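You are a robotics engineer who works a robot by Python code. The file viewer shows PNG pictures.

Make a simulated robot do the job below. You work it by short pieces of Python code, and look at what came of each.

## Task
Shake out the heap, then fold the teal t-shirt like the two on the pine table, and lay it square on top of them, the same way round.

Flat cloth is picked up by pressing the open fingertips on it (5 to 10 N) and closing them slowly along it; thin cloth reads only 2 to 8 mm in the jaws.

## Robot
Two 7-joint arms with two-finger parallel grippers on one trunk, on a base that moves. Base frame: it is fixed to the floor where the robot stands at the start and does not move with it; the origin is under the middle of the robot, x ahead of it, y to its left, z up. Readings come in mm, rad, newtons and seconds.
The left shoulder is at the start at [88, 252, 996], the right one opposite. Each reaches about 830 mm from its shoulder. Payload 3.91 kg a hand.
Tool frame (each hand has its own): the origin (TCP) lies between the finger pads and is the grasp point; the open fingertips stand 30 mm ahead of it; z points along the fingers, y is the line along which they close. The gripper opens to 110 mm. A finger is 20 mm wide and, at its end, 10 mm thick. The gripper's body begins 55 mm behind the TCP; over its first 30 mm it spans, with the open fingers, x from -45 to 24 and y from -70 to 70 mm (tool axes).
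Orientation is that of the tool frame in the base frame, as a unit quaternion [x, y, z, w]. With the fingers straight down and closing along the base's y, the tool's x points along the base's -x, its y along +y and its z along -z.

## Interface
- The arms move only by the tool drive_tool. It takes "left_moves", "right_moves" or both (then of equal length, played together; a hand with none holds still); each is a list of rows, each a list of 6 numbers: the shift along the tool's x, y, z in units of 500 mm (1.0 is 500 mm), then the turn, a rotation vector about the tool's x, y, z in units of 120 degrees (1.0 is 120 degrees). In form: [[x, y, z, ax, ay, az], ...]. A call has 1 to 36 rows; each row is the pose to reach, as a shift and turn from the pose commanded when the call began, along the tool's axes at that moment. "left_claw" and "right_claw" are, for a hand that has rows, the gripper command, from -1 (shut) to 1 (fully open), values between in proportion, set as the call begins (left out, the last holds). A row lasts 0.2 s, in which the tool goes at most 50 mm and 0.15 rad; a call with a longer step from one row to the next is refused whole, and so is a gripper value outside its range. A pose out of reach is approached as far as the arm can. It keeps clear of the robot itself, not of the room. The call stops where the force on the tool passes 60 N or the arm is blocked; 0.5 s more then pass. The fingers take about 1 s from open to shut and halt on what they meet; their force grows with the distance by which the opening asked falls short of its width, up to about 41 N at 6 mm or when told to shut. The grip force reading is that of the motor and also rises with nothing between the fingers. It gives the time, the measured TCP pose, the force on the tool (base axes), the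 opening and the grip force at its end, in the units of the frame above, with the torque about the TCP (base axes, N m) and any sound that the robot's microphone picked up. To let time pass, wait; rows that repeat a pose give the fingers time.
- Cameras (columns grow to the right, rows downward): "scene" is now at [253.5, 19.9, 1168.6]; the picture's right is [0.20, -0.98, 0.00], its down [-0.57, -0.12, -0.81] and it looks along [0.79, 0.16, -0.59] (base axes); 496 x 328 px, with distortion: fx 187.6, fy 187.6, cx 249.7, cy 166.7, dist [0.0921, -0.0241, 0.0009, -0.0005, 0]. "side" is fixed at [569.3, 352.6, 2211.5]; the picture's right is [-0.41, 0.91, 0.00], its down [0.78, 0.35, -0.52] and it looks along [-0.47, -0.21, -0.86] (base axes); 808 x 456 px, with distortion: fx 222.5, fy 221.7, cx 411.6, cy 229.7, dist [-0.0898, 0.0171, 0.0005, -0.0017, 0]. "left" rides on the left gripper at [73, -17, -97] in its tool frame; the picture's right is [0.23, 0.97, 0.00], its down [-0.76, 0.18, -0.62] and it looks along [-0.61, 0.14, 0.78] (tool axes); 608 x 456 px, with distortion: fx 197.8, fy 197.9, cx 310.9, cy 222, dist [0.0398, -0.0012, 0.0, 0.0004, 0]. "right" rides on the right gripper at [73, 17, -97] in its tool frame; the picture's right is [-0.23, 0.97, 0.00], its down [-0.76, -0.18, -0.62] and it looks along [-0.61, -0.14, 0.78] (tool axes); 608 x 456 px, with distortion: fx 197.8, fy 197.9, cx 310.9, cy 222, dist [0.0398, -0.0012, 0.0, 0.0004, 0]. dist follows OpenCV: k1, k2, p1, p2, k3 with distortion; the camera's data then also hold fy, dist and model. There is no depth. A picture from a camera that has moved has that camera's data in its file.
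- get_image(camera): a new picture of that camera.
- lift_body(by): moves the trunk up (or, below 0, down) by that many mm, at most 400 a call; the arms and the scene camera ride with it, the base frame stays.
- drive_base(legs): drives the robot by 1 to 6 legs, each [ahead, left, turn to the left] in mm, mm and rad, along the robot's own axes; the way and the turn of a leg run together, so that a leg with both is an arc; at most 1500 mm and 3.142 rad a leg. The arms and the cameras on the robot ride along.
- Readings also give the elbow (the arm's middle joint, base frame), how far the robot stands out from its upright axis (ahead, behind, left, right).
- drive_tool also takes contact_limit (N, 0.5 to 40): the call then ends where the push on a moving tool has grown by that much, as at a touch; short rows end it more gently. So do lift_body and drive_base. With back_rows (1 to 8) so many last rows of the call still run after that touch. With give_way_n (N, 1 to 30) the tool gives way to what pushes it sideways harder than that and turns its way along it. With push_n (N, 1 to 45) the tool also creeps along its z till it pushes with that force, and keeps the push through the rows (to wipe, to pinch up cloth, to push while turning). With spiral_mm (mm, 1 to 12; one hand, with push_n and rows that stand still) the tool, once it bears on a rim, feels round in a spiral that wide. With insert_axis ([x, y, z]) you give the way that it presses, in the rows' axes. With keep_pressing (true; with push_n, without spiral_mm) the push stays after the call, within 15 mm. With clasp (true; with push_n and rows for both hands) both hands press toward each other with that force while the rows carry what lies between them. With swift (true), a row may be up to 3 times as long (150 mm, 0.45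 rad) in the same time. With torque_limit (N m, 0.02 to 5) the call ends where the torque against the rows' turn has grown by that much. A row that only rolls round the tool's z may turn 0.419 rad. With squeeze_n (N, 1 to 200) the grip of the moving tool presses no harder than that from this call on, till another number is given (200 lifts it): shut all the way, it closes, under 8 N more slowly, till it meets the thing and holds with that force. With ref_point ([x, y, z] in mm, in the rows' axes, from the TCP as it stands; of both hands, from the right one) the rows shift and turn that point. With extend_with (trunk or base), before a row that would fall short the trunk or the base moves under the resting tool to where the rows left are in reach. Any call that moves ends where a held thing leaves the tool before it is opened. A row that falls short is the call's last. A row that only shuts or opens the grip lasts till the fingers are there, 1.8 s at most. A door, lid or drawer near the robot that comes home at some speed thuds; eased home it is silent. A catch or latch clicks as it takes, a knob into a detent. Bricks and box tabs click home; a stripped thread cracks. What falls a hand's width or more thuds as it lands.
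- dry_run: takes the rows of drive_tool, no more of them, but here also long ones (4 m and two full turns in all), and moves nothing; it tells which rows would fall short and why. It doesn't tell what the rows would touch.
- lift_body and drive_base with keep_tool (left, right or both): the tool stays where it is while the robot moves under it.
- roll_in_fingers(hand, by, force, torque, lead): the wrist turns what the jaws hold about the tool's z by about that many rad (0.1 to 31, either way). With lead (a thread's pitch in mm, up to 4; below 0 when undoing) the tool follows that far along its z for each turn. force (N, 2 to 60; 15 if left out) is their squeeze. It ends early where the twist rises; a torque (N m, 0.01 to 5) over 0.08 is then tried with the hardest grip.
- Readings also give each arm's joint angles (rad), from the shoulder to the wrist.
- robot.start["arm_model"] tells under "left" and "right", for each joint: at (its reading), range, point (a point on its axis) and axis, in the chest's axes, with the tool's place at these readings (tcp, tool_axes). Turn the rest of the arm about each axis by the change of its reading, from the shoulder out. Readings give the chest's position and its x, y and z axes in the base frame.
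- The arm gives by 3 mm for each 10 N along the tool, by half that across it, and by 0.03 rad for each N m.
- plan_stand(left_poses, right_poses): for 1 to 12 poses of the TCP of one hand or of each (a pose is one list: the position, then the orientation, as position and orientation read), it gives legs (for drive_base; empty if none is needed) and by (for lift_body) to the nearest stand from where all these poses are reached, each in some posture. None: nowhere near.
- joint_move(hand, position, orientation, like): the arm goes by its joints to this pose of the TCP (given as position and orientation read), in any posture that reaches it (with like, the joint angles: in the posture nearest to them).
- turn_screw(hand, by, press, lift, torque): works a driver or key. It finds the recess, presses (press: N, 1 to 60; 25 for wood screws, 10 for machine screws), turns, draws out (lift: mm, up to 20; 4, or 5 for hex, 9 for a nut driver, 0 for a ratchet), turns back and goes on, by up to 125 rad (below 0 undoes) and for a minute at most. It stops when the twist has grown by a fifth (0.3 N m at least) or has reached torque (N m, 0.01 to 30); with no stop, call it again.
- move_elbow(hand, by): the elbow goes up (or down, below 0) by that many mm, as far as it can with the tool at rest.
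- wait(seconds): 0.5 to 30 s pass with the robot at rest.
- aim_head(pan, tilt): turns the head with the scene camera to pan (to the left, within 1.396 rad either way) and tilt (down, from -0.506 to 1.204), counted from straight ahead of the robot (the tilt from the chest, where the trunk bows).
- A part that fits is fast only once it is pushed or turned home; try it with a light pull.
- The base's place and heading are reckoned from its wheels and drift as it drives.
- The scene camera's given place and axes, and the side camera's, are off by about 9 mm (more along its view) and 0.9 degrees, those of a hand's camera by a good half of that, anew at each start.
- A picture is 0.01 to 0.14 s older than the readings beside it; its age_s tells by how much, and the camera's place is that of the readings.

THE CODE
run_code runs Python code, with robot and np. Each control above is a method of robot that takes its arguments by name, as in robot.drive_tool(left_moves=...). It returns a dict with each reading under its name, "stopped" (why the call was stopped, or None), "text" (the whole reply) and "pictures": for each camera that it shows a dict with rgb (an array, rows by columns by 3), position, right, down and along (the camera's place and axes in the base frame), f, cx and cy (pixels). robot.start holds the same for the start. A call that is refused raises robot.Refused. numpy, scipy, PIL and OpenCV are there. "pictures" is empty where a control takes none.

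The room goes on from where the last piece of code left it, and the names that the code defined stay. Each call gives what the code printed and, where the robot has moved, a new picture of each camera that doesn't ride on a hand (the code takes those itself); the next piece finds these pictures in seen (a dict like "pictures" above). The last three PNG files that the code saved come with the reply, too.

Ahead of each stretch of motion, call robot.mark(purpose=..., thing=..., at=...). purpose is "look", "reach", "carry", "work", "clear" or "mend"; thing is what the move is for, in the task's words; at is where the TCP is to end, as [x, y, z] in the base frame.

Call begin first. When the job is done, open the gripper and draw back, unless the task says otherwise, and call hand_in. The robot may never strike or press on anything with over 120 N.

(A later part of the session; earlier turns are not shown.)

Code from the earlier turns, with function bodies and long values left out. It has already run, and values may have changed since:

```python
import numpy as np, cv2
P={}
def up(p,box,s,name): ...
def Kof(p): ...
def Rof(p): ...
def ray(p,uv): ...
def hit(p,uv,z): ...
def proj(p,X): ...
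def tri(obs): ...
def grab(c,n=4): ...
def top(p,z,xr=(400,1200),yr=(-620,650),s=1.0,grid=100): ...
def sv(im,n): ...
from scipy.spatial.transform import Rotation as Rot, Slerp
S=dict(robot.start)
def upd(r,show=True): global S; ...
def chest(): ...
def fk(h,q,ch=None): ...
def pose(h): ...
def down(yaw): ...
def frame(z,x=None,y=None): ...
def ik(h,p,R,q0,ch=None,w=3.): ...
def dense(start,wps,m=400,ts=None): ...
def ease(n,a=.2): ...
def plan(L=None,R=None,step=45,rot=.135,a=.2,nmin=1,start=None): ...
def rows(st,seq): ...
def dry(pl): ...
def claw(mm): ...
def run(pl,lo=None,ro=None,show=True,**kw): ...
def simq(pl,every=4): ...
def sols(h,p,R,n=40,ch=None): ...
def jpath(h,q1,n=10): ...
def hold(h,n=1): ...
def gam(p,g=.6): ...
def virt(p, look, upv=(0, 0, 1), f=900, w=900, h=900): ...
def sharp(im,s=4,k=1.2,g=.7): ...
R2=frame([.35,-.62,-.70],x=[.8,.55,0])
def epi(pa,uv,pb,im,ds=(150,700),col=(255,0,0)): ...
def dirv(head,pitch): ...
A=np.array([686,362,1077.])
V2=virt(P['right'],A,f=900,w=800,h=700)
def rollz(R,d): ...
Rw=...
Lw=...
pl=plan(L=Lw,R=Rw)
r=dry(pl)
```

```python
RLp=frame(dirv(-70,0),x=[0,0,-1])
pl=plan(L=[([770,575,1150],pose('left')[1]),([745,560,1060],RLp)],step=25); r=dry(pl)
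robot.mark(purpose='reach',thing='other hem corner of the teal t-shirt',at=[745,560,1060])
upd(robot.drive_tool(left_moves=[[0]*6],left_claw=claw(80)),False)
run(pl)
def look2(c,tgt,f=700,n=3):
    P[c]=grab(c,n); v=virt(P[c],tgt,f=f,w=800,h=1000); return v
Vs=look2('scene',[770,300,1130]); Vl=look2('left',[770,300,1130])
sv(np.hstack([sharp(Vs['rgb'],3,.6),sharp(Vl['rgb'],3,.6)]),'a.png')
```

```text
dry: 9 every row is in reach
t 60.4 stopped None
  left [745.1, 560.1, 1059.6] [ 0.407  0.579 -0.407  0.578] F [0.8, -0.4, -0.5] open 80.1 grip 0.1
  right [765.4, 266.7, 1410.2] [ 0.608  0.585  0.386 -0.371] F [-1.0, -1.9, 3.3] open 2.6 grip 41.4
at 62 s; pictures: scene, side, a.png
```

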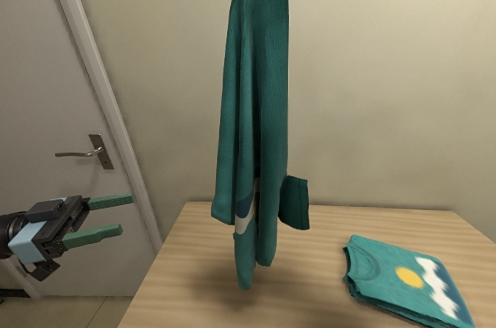

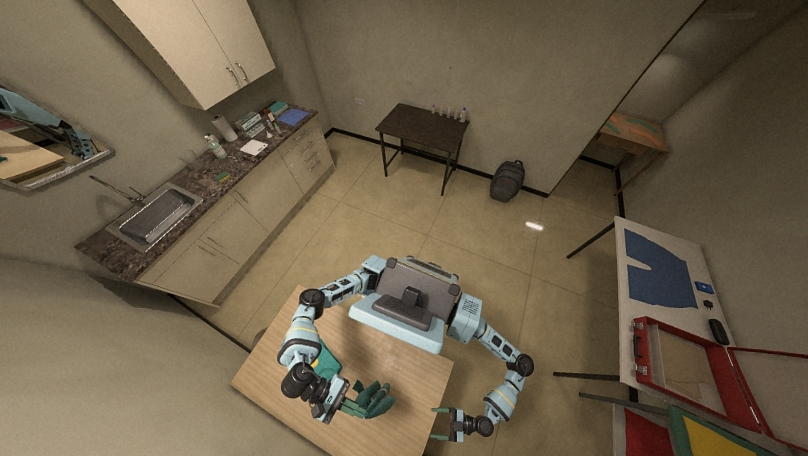

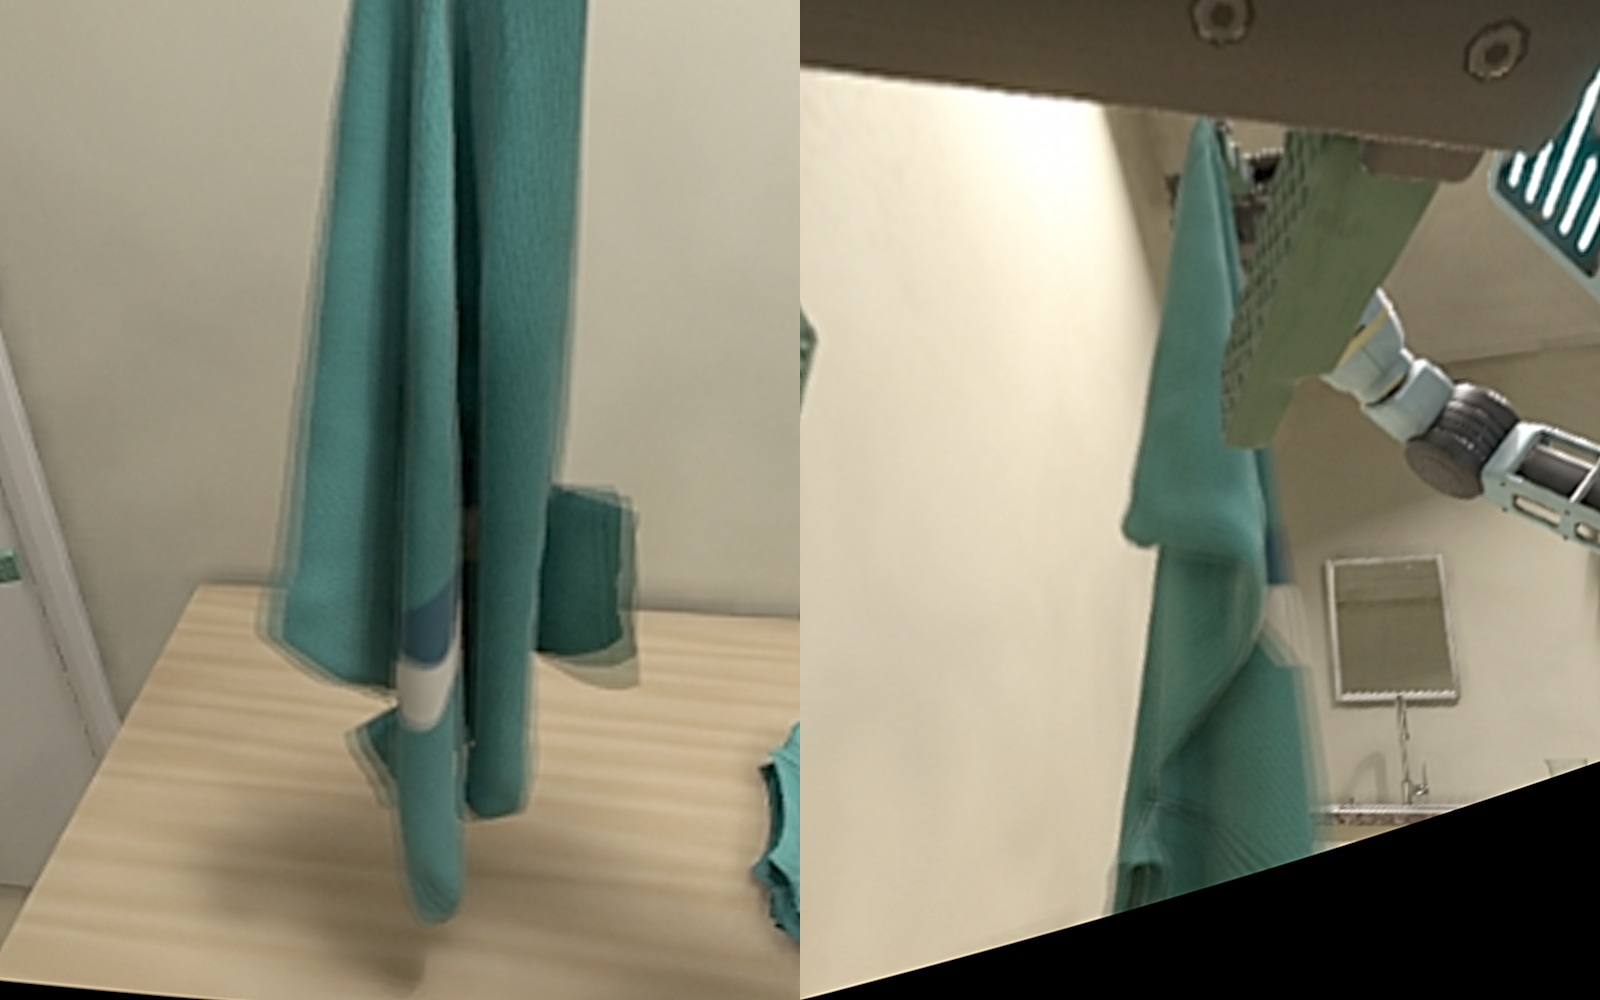

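```python
upd(robot.wait(seconds=2),False)
Vs=look2('scene',[780,330,1080],f=1300); Vl=look2('left',[780,330,1080],f=1300)
sv(np.hstack([sharp(Vs['rgb'],5,.6),sharp(Vl['rgb'],5,.6)]),'a.png')
```

```text
at 67 s; pictures: scene, side, a.png
```

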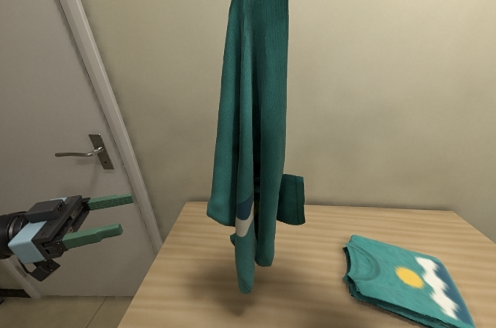

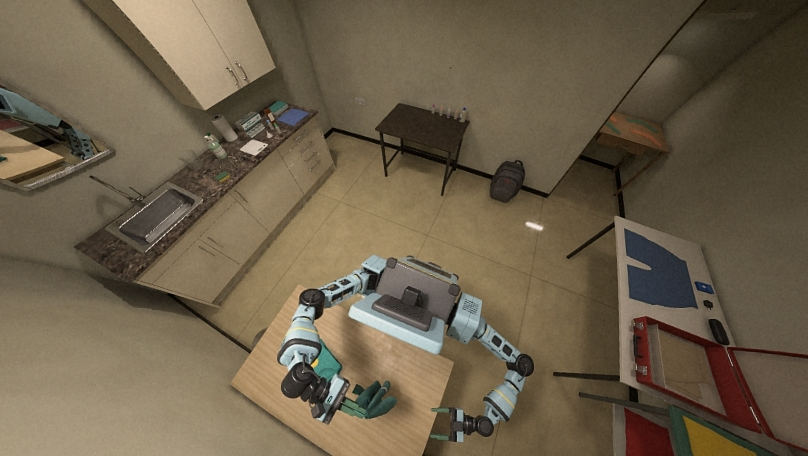

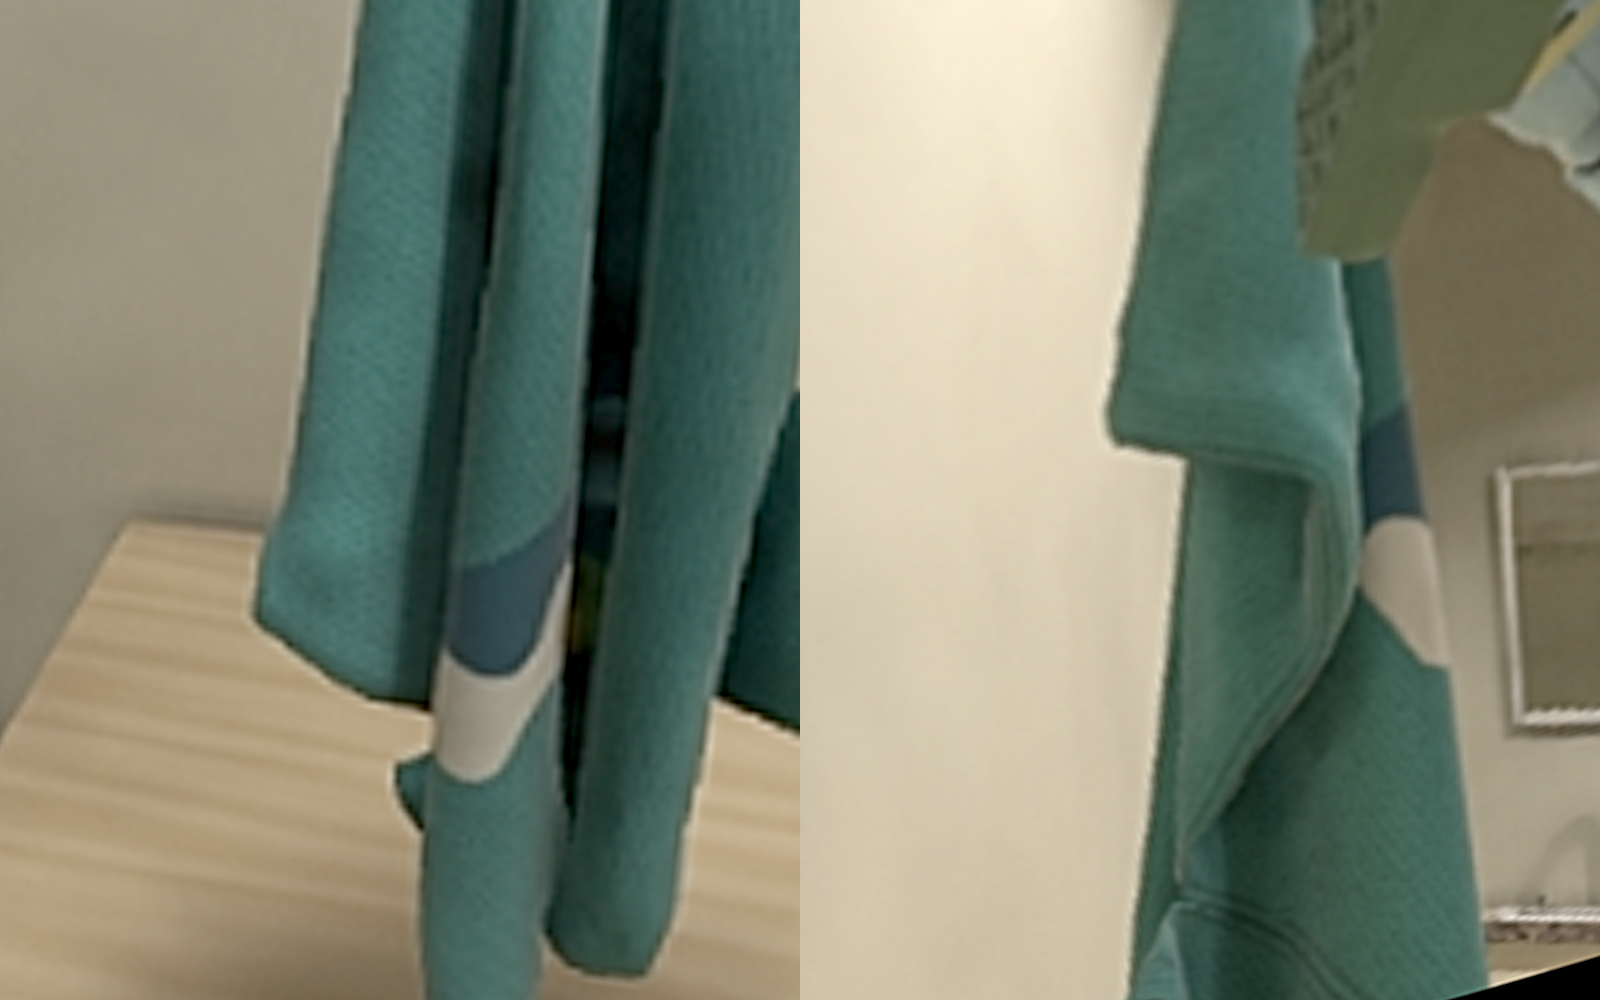

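```python
print('B',tri([(Vs,(257,618)),(Vl,(313,435))]))
print('seam',tri([(Vs,(360,695)),(Vl,(500,480))]),tri([(Vs,(310,660)),(Vl,(420,462))]))
print('hem',tri([(Vs,(310,370)),(Vl,(360,120))]))
im=sharp(Vl['rgb'],5,.6).copy()
for uv,col in (((257,618),(255,0,0)),((310,660),(0,0,255)),((360,695),(255,255,0)),((310,370),(255,0,255))): epi(Vs,uv,Vl,im,ds=(300,500),col=col)
sv(im,'a.png')
```

```text
B (array([ 770.9,  381.4, 1061. ]), [23.3, 23.3])
seam (array([ 738. ,  337.5, 1065.2]), [20.0, 20.0]) (array([ 752.9,  357.5, 1062.9]), [21.6, 21.6])
hem (array([ 771.3,  364.4, 1147.9]), [21.2, 21.2])
at 67 s; pictures: a.png
```

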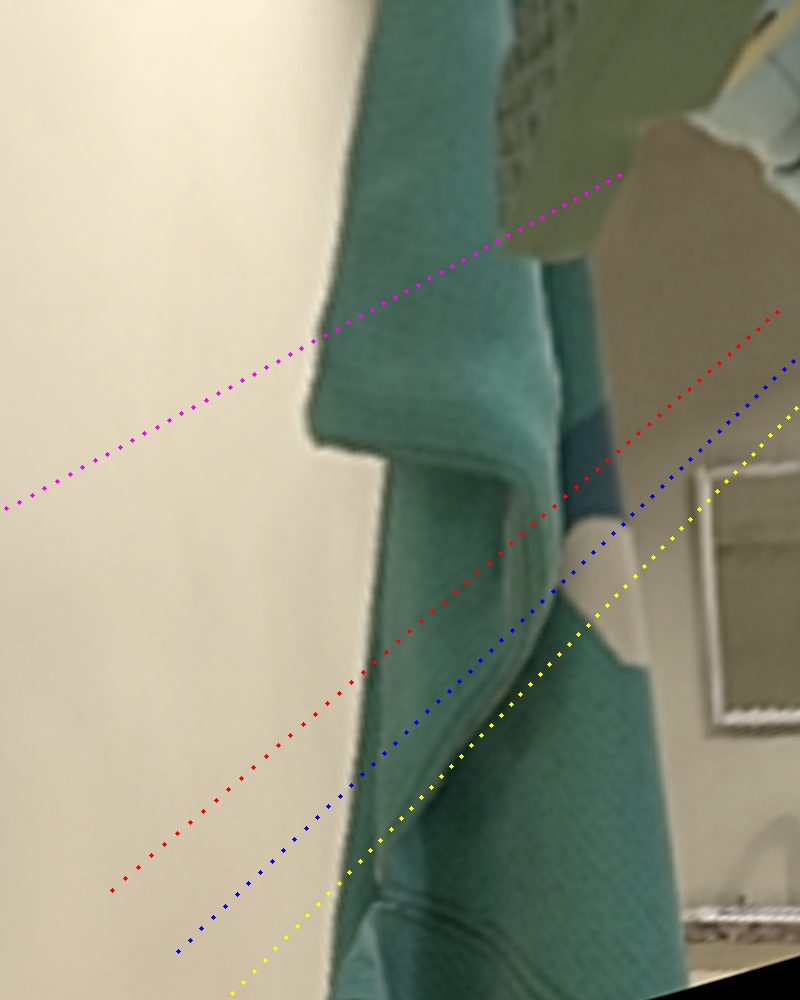

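```python
print('fold',tri([(Vs,(257,618)),(Vl,(525,530))]))
P['side']=grab('side',6); Vo=virt(P['side'],[780,320,1100],upv=(1,0,0),f=3000,w=900,h=900)
im=sharp(Vo['rgb'],10,1).copy()
d=ray(Vl,[(313,435)])[0]
for t in range(240,420,20):
    X=Vl['position']+t*d; u=proj(Vo,X)[0]; print(t,X.round(),proj(Vs,X).round()); cv2.circle(im,(int(u[0]),int(u[1])),3,(255,0,0),-1); cv2.putText(im,str(t),(int(u[0]),int(u[1])-6),0,.4,(255,255,0),1)
X=tri([(Vs,(257,618)),(Vl,(525,530))])[0]; u=proj(Vo,X)[0]; cv2.circle(im,(int(u[0]),int(u[1])),4,(0,0,255),-1)
u=proj(Vo,pose('right')[0])[0]; cv2.circle(im,(int(u[0]),int(u[1])),4,(255,0,255),-1)
sv(im,'a.png')
```

```text
fold (array([ 741.5,  365.1, 1060.4]), [0.2, 0.2])
240 [ 770.  431. 1064.] [[ 80. 523.]]
260 [ 776.  413. 1070.] [[139. 502.]]
280 [ 782.  395. 1077.] [[198. 481.]]
300 [ 788.  377. 1083.] [[257. 459.]]
320 [ 794.  359. 1090.] [[317. 437.]]
340 [ 801.  341. 1096.] [[377. 415.]]
360 [ 807.  323. 1102.] [[438. 393.]]
380 [ 813.  305. 1109.] [[500. 371.]]
400 [ 819.  287. 1115.] [[562. 348.]]
at 67 s; pictures: a.png
```

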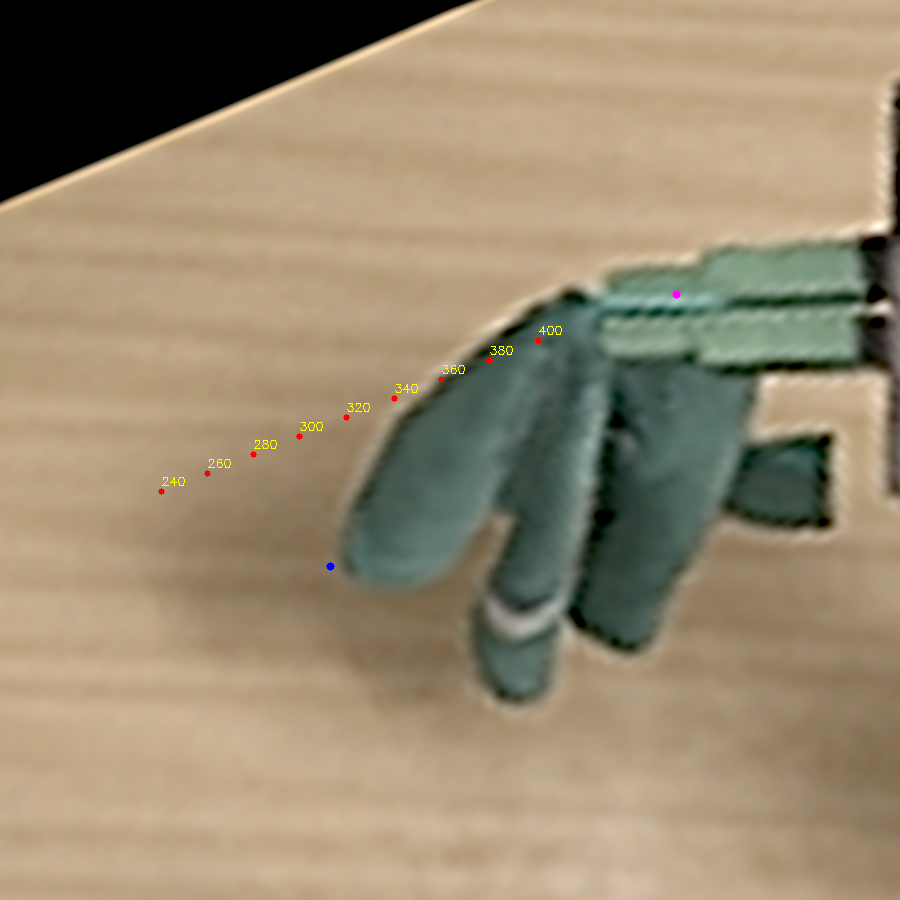

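```python
RR=rollz(frame(dirv(85,-55),x=[0,0,1]),-105); print(RR.as_matrix().round(2))
pl=plan(R=[([715,275,1412],RR)],rot=.1,a=.35); r=dry(pl); simq(pl)
if 'every row' in r['text']:
    robot.mark(purpose='work',thing='turn the hem corner of the teal t-shirt toward the left hand',at=[715,275,1412])
    run(pl); print(S['right_joint angles']); upd(robot.wait(seconds=1.5),False)
    Vs=look2('scene',[730,330,1080],f=900); Vl=look2('left',[730,330,1080],f=900)
    sv(np.hstack([sharp(Vs['rgb'],4,.6),sharp(Vl['rgb'],4,.6)]),'a.png')
```

```text
[[-0.98 -0.19  0.05]
 [-0.13  0.81  0.57]
 [-0.15  0.55 -0.82]]
dry: 29 every row is in reach
right 0 [ 765.  267. 1410.] [ 2.75  0.36 -1.55  1.06 -0.41  1.18 -0.66] err 0.0 elbow [ 564.  -77. 1325.]
right 4 [ 762.  267. 1410.] [ 2.74  0.34 -1.53  1.02 -0.42  1.24 -0.76] err 0.0 elbow [ 566.  -71. 1325.]
right 8 [ 755.  268. 1411.] [ 2.74  0.29 -1.48  0.93 -0.46  1.37 -1.  ] err 0.0 elbow [ 569.  -54. 1328.]
right 12 [ 744.  270. 1411.] [ 2.75  0.21 -1.44  0.82 -0.52  1.53 -1.35] err 0.0 elbow [ 568.  -29. 1335.]
right 16 [ 733.  272. 1411.] [ 2.78  0.15 -1.42  0.75 -0.61  1.66 -1.69] err 0.0 elbow [ 562.   -8. 1345.]
right 20 [ 723.  274. 1412.] [ 2.82  0.12 -1.41  0.75 -0.69  1.71 -2.01] err 0.0 elbow [5.540e+02 1.000e+00 1.354e+03]
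right 24 [ 717.  275. 1412.] [ 2.84  0.12 -1.4   0.79 -0.75  1.72 -2.2 ] err 0.0 elbow [5.490e+02 1.000e+00 1.359e+03]
right 28 [ 715.  275. 1412.] [ 2.85  0.13 -1.4   0.8  -0.77  1.72 -2.26] err 0.0 elbow [ 548.    0. 1361.]
t 72.7 stopped None
  left [744.8, 560.1, 1059.8] [ 0.407  0.579 -0.406  0.578] F [0.4, -0.3, -1.3] open 80.1 grip 0.1
  right [714.1, 274.2, 1412.3] [-0.084  0.95   0.296  0.05 ] F [-0.5, -1.0, 1.3] open 2.6 grip 40.9
[2.84, 0.122, -1.372, 0.798, -0.791, 1.733, -2.253]
at 74 s; pictures: scene, side, a.png
```

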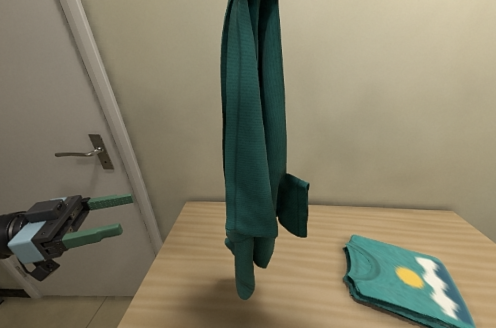

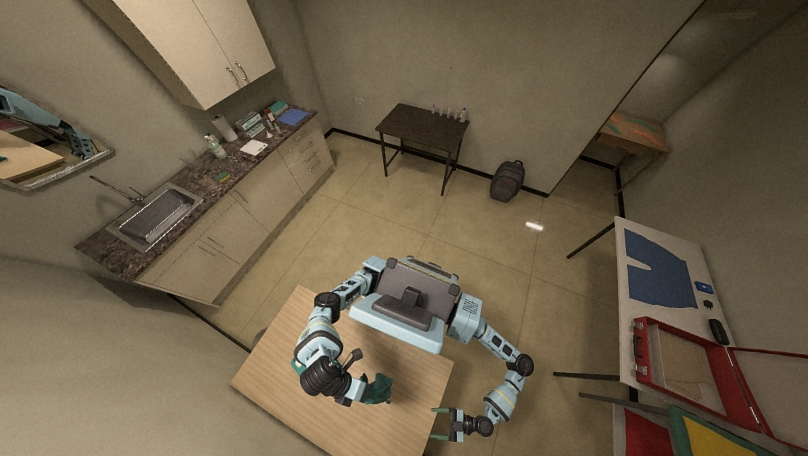

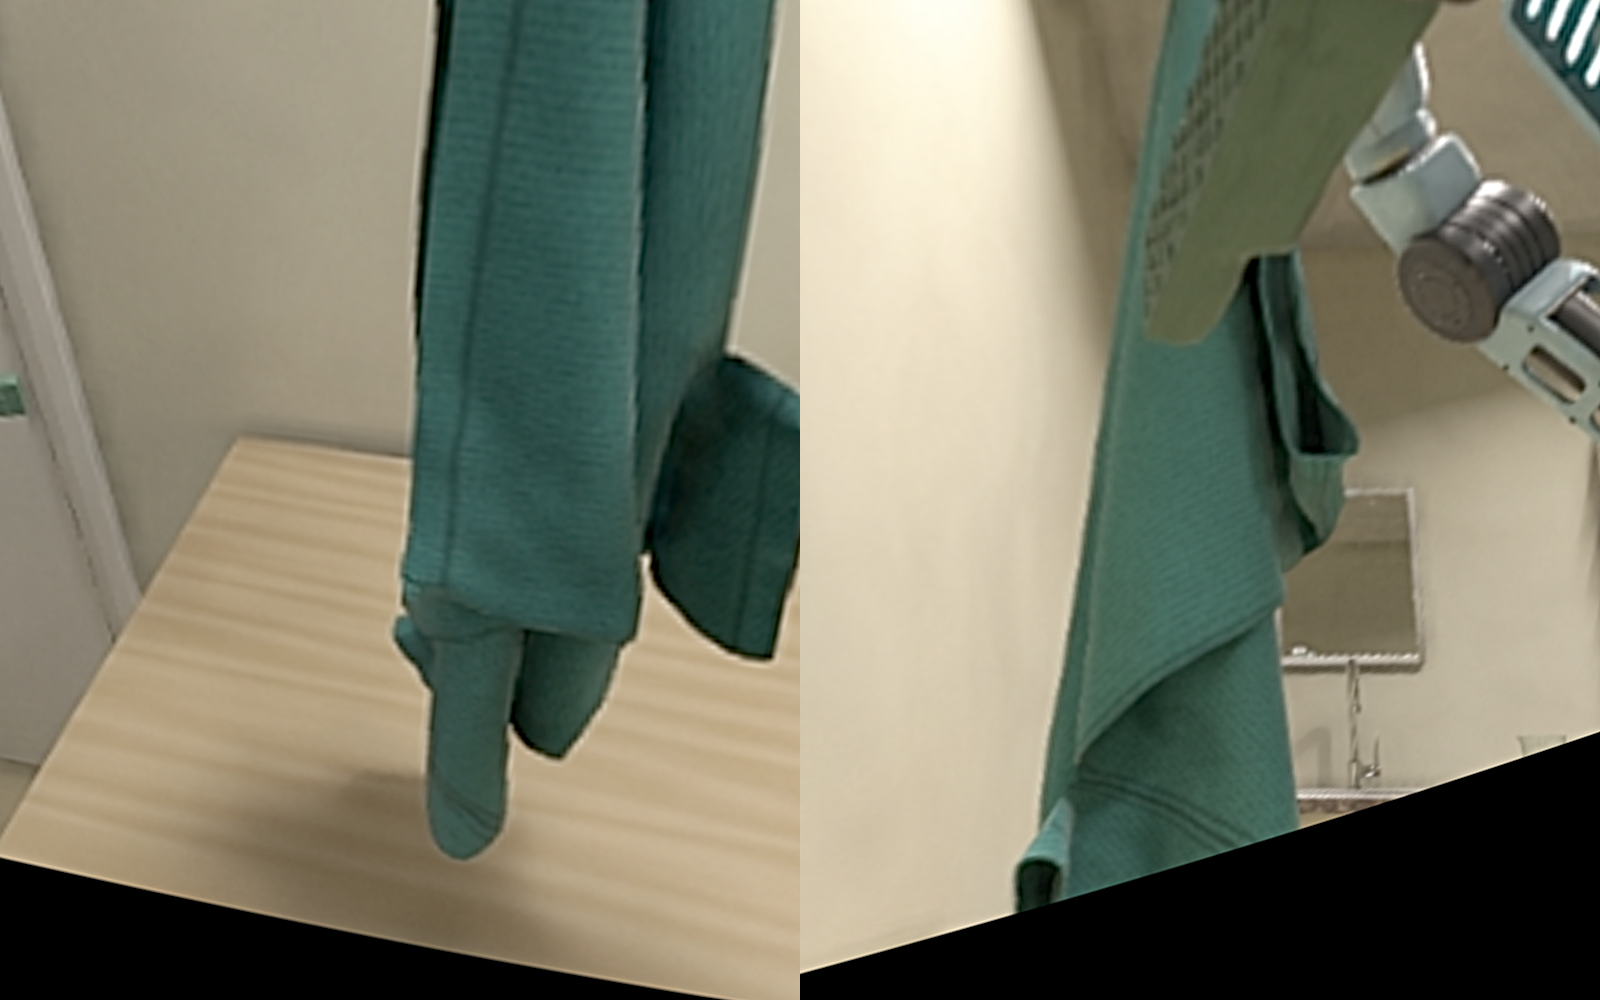

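```python
for a,b in [((404,577),(495,455)),((404,577),(545,455)),((450,590),(535,505)),((630,638),(515,548)),((415,400),(500,300))]:
    print(a,b,tri([(Vs,a),(Vl,b)]))
Vs2=virt(P['scene'],[650,320,1090],f=1500,w=800,h=800); Vl2=virt(P['left'],[650,320,1090],f=2500,w=800,h=800)
ia=sharp(Vs2['rgb'],6,.8).copy(); ib=sharp(Vl2['rgb'],8,.8).copy()
for uv,col in (((404,577),(255,0,0)),((450,590),(0,0,255)),((630,638),(255,255,0)),((530,625),(255,0,255))): epi(Vs,uv,Vl2,ib,ds=(200,400),col=col)
sv(np.hstack([ia,ib]),'a.png')
```

```text
(404, 577) (495, 455) (array([ 688.8,  319.7, 1093.1]), [8.6, 8.6])
(404, 577) (545, 455) (array([ 674.4,  315.8, 1099. ]), [1.9, 1.9])
(450, 590) (535, 505) (array([ 680.3,  300.9, 1085.7]), [1.1, 1.1])
(630, 638) (515, 548) (array([ 683.9,  239.2, 1079.8]), [3.5, 3.5])
(415, 400) (500, 300) (array([ 688.9,  317.1, 1162.6]), [4.1, 4.1])
at 74 s; pictures: a.png
```

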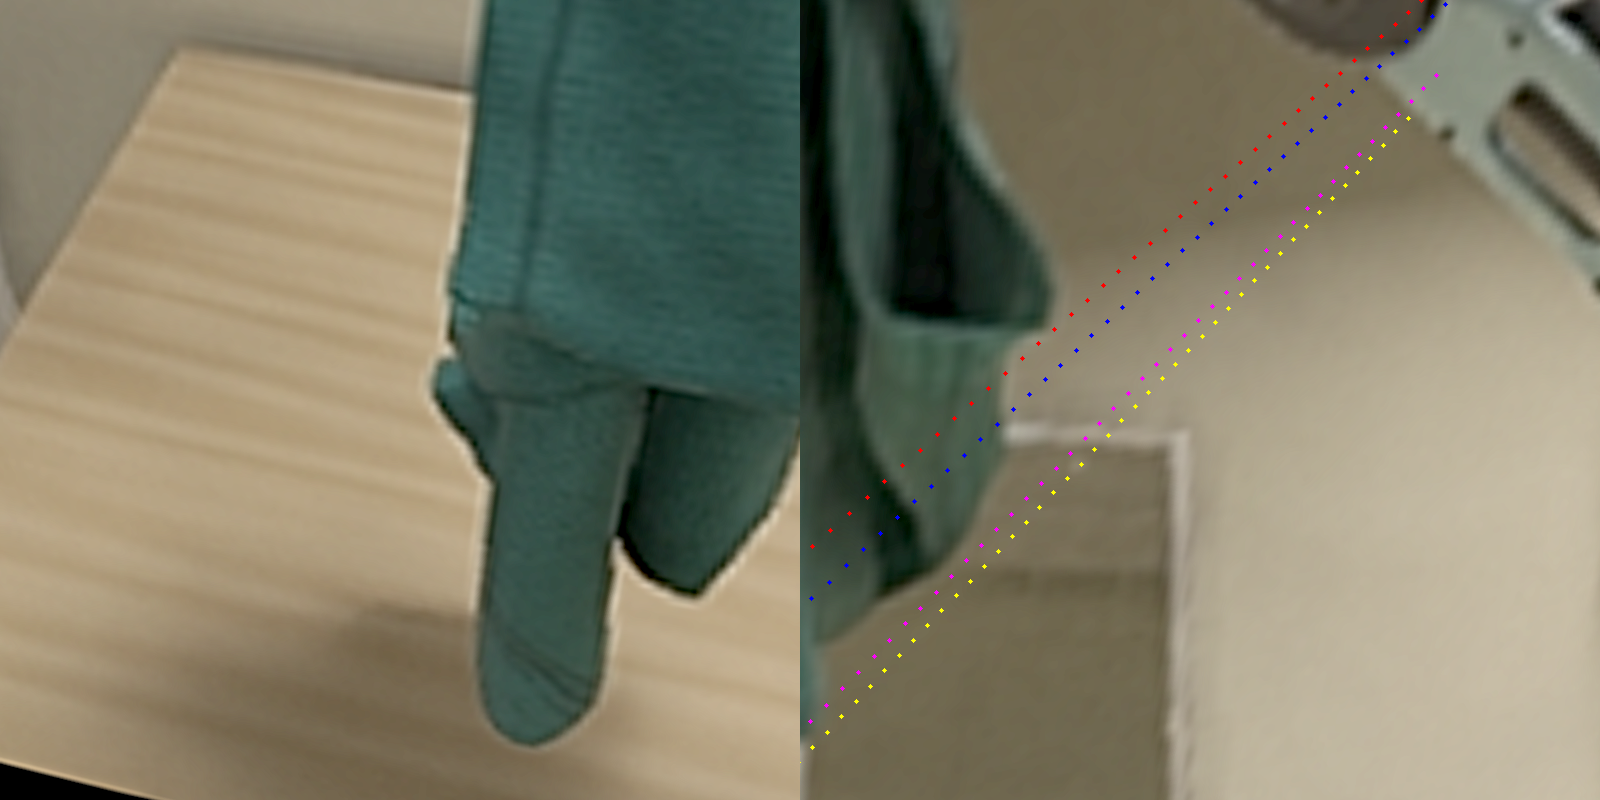

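```python
print(tri([(Vs,(440,635)),(Vl,(478,605))]), S['left_joint angles'])
for hd,pt in((-85,15),(-80,5),(-85,-5)):
    zB=dirv(hd,pt); RB=frame(zB,x=[0,0,-1]); B=np.array([676,312,1106.])
    pl=plan(L=[(B-75*zB,RB),(B,RB)]); dry(pl); simq(pl,5)
```

```text
(array([ 700.7,  307. , 1042.7]), [2.8, 2.8]) [0.998, 1.311, -0.518, 1.861, 2.859, -0.815, -1.477]
dry: 8 every row is in reach
left 0 [ 736.  549. 1061.] [ 0.94  1.3  -0.46  1.9   2.85 -0.8  -1.47] err 0.0 elbow [ 385.  834. 1040.]
left 5 [ 670.  361. 1092.] [ 1.11  0.91 -0.69  2.19  2.68 -0.51 -1.38] err 0.0 elbow [462. 769. 957.]
left 7 [ 676.  312. 1106.] [ 1.29  0.82 -0.86  2.18  2.6  -0.37 -1.29] err 0.0 elbow [504. 744. 964.]
dry: 8 every row is in reach
left 0 [ 734.  549. 1063.] [ 0.95  1.31 -0.47  1.91  2.85 -0.79 -1.46] err 0.0 elbow [ 383.  836. 1045.]
left 5 [ 664.  363. 1102.] [ 1.34  1.07 -0.86  2.29  2.49 -0.36 -1.08] err 0.0 elbow [ 463.  798. 1016.]
left 7 [ 676.  312. 1106.] [ 1.58  0.95 -1.12  2.26  2.35 -0.21 -0.95] err 0.0 elbow [ 513.  772. 1031.]
dry: 8 every row is in reach
left 0 [ 736.  549. 1066.] [ 1.    1.32 -0.51  1.91  2.85 -0.8  -1.45] err 0.0 elbow [ 385.  836. 1050.]
left 5 [ 670.  363. 1112.] [ 1.52  1.05 -0.9   2.22  2.32 -0.57 -0.81] err 0.0 elbow [ 484.  794. 1040.]
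left 7 [ 676.  312. 1106.] [ 1.64  0.92 -1.07  2.2   2.14 -0.46 -0.65] err 0.0 elbow [ 524.  766. 1042.]
at 74 s; pictures: scene, side
```

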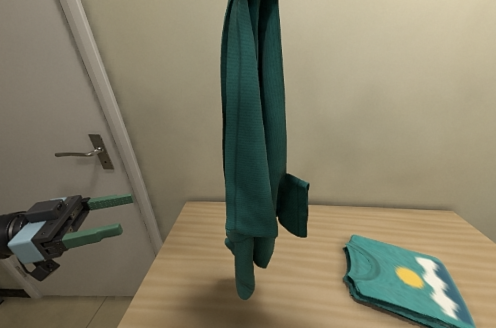

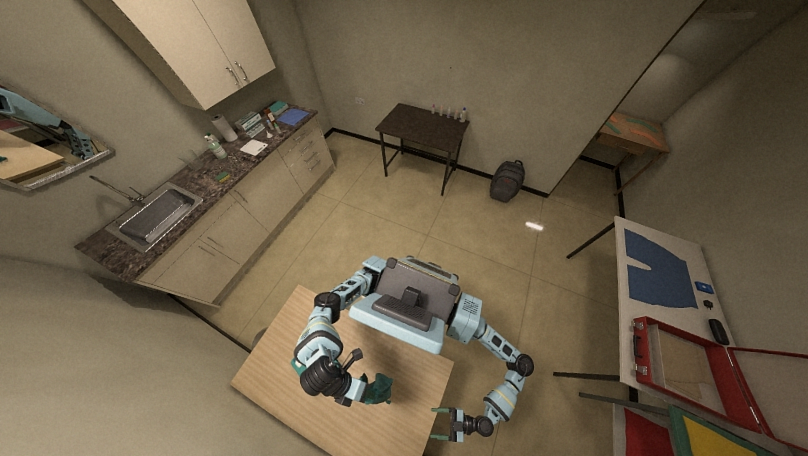

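```python
zB=dirv(-86,15); RB=frame(zB,x=[0,0,-1]); B=np.array([676,312,1105.])
robot.mark(purpose='reach',thing='other hem corner of the teal t-shirt',at=B.tolist())
run(plan(L=[(B-60*zB,RB)]),lo=44)
Vl_old=Vl
P['left']=grab('left',3); P['scene']=grab('scene',3)
Vl=virt(P['left'],[683,315,1100],f=1200,w=800,h=800); Vs2=virt(P['scene'],[680,330,1100],f=1200,w=800,h=800)
ia=sharp(Vl['rgb'],5,.6).copy()
def tooloutline(v,im,p,R,op,col=(255,0,0)):
    for sy in(-1,1):
        for y in (op/2,op/2+10):
            pts=[p+R.apply([x,sy*y,z]) for x,z in((10,0),(10,30),(-10,30),(-10,0))]
            cv2.polylines(im,[proj(v,pts).astype(np.int32)],False,col,1)
tooloutline(Vl,ia,*pose('left'),44,(255,255,0)); tooloutline(Vl,ia,B,RB,44)
ib=sharp(Vs2['rgb'],5,.6).copy(); tooloutline(Vs2,ib,*pose('left'),44,(255,255,0)); tooloutline(Vs2,ib,B,RB,44)
sv(np.hstack([ia,ib]),'a.png')
```

```text
t 76.0 stopped None
  left [672.6, 370.1, 1090.1] [ 0.416  0.447 -0.539  0.581] F [0.6, -0.3, -1.6] open 44.1 grip 0.0
  right [714.5, 274.1, 1412.0] [-0.084  0.95   0.296  0.049] F [-0.8, -0.9, 1.1] open 2.6 grip 41.0
at 76 s; pictures: scene, side, a.png
```

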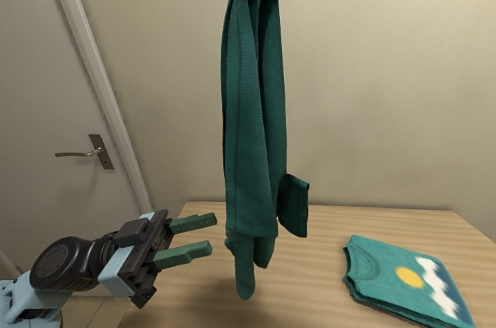

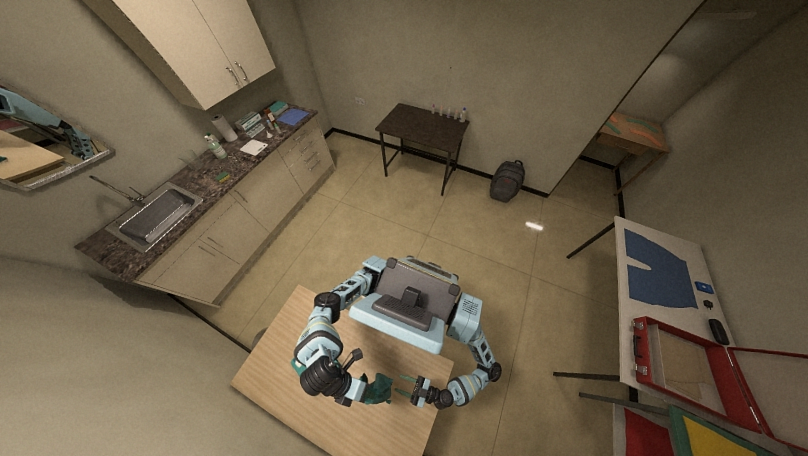

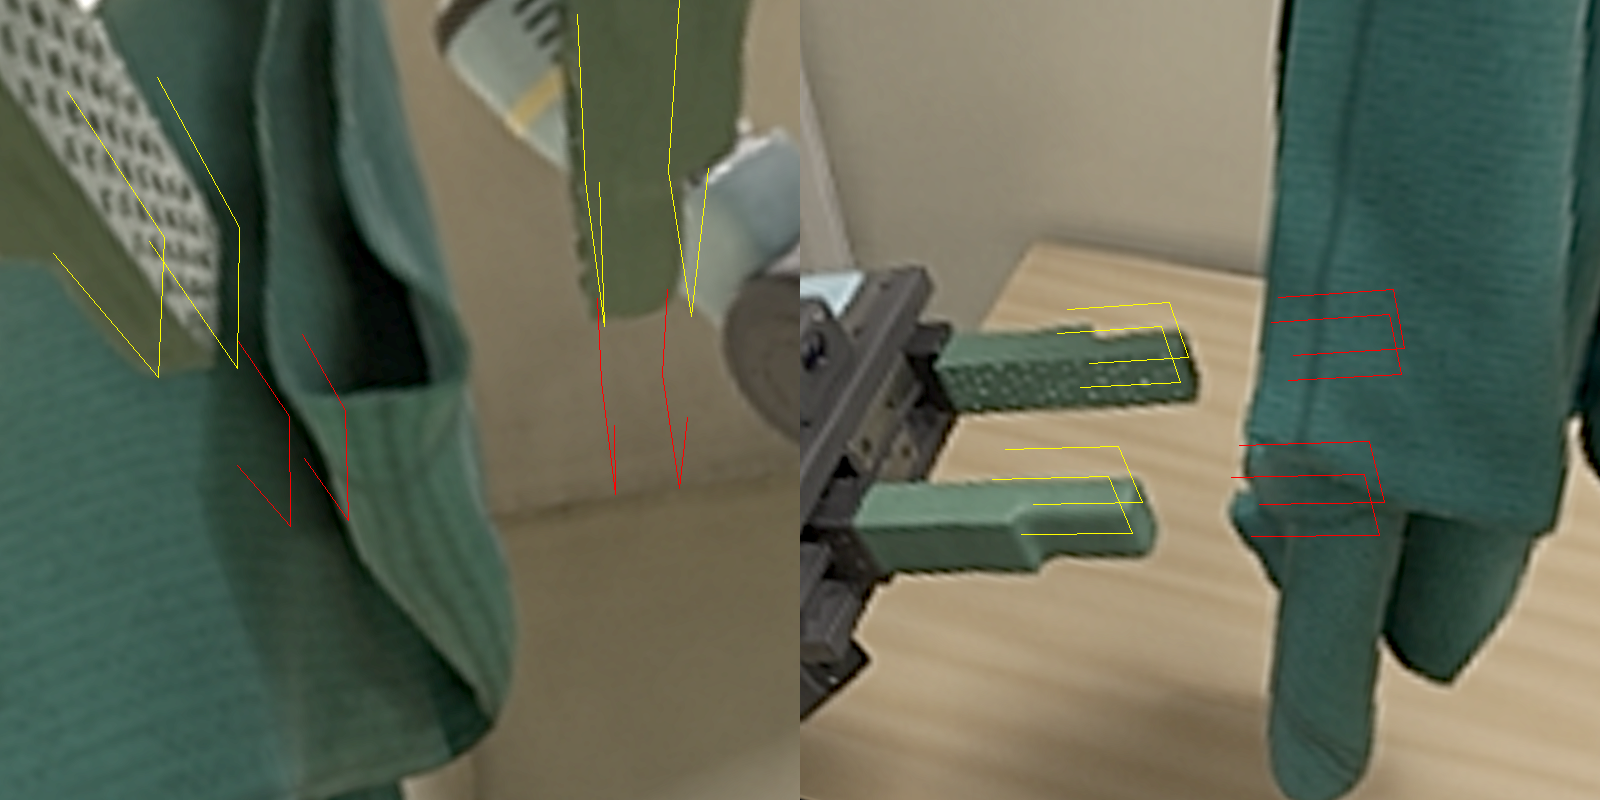

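```python
print(tri([(Vl,(300,400)),(Vl_old,(492,452))]),tri([(Vl,(465,385)),(Vl_old,(557,452))]))
B=np.array([686,312,1105.])
robot.mark(purpose='reach',thing='other hem corner of the teal t-shirt',at=B.tolist())
run(plan(L=[(B-38*zB,RB),(B,RB)],step=22))
P['left']=grab('left',2); P['scene']=grab('scene',2)
Vl=virt(P['left'],[683,315,1100],f=900,w=800,h=800); Vs2=virt(P['scene'],[680,330,1100],f=1200,w=800,h=800)
sv(np.hstack([sharp(Vl['rgb'],4,.6),sharp(Vs2['rgb'],5,.6)]),'a.png')
```

```text
(array([ 696.4,  317.7, 1101.2]), [0.8, 0.8]) (array([ 672.3,  316.4, 1100.5]), [1.3, 1.3])
t 78.0 stopped None
  left [686.5, 312.7, 1104.4] [ 0.414  0.443 -0.541  0.582] F [0.6, -0.1, -1.2] open 44.1 grip 0.0
  right [714.3, 274.1, 1412.3] [-0.084  0.95   0.296  0.05 ] F [-0.7, -0.8, 1.2] open 2.6 grip 41.4
at 79 s; pictures: scene, side, a.png
```

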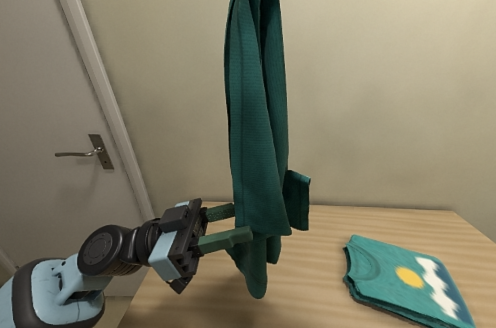

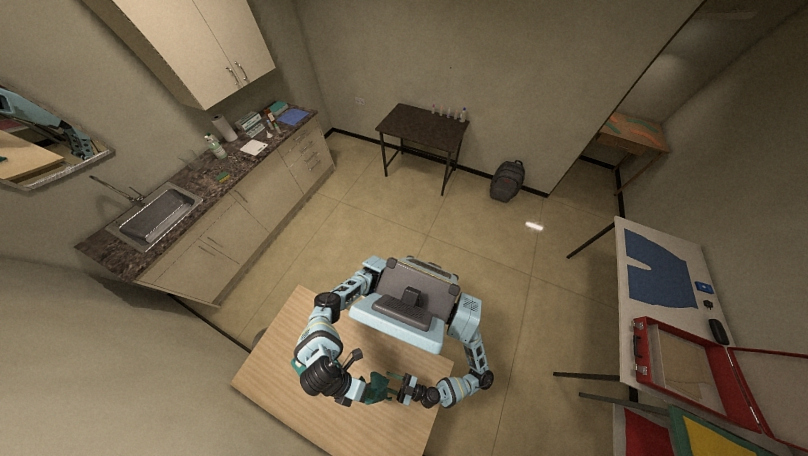

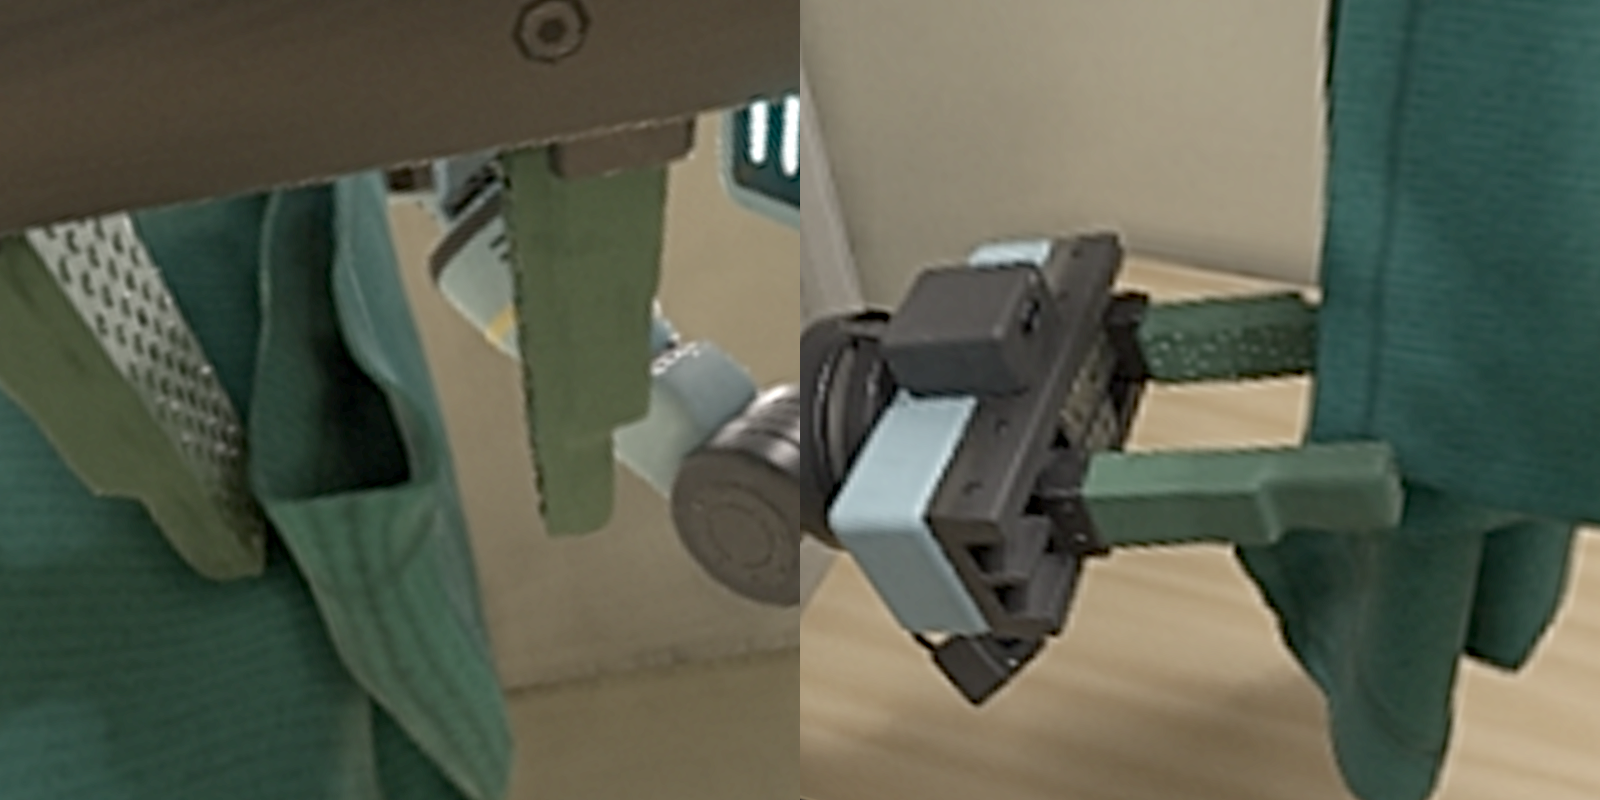

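```python
B=np.array([679,306,1101.])
run(plan(L=[(B,RB)],step=8),show=False)
r=upd(robot.drive_tool(left_moves=[[0]*6],left_claw=-1))
P['left']=grab('left',2); P['scene']=grab('scene',2)
Vl=virt(P['left'],[683,305,1100],f=900,w=800,h=800); Vs2=virt(P['scene'],[680,330,1100],f=1200,w=800,h=800)
sv(np.hstack([sharp(Vl['rgb'],4,.6),sharp(Vs2['rgb'],5,.6)]),'a.png')
def tip(h,d=20): p,R=pose(h); return p+R.apply([0,0,d])
print(np.linalg.norm(tip('left')-tip('right')))
```

```text
t 81.2 stopped None
  left [678.9, 305.9, 1101.6] [ 0.414  0.447 -0.541  0.58 ] F [0.5, -0.2, -1.3] open 2.5 grip 40.7
  right [714.3, 274.1, 1412.3] [-0.084  0.95   0.296  0.05 ] F [-0.7, -0.8, 1.4] open 2.6 grip 40.9
291.2498262310187
at 82 s; pictures: scene, side, a.png
```

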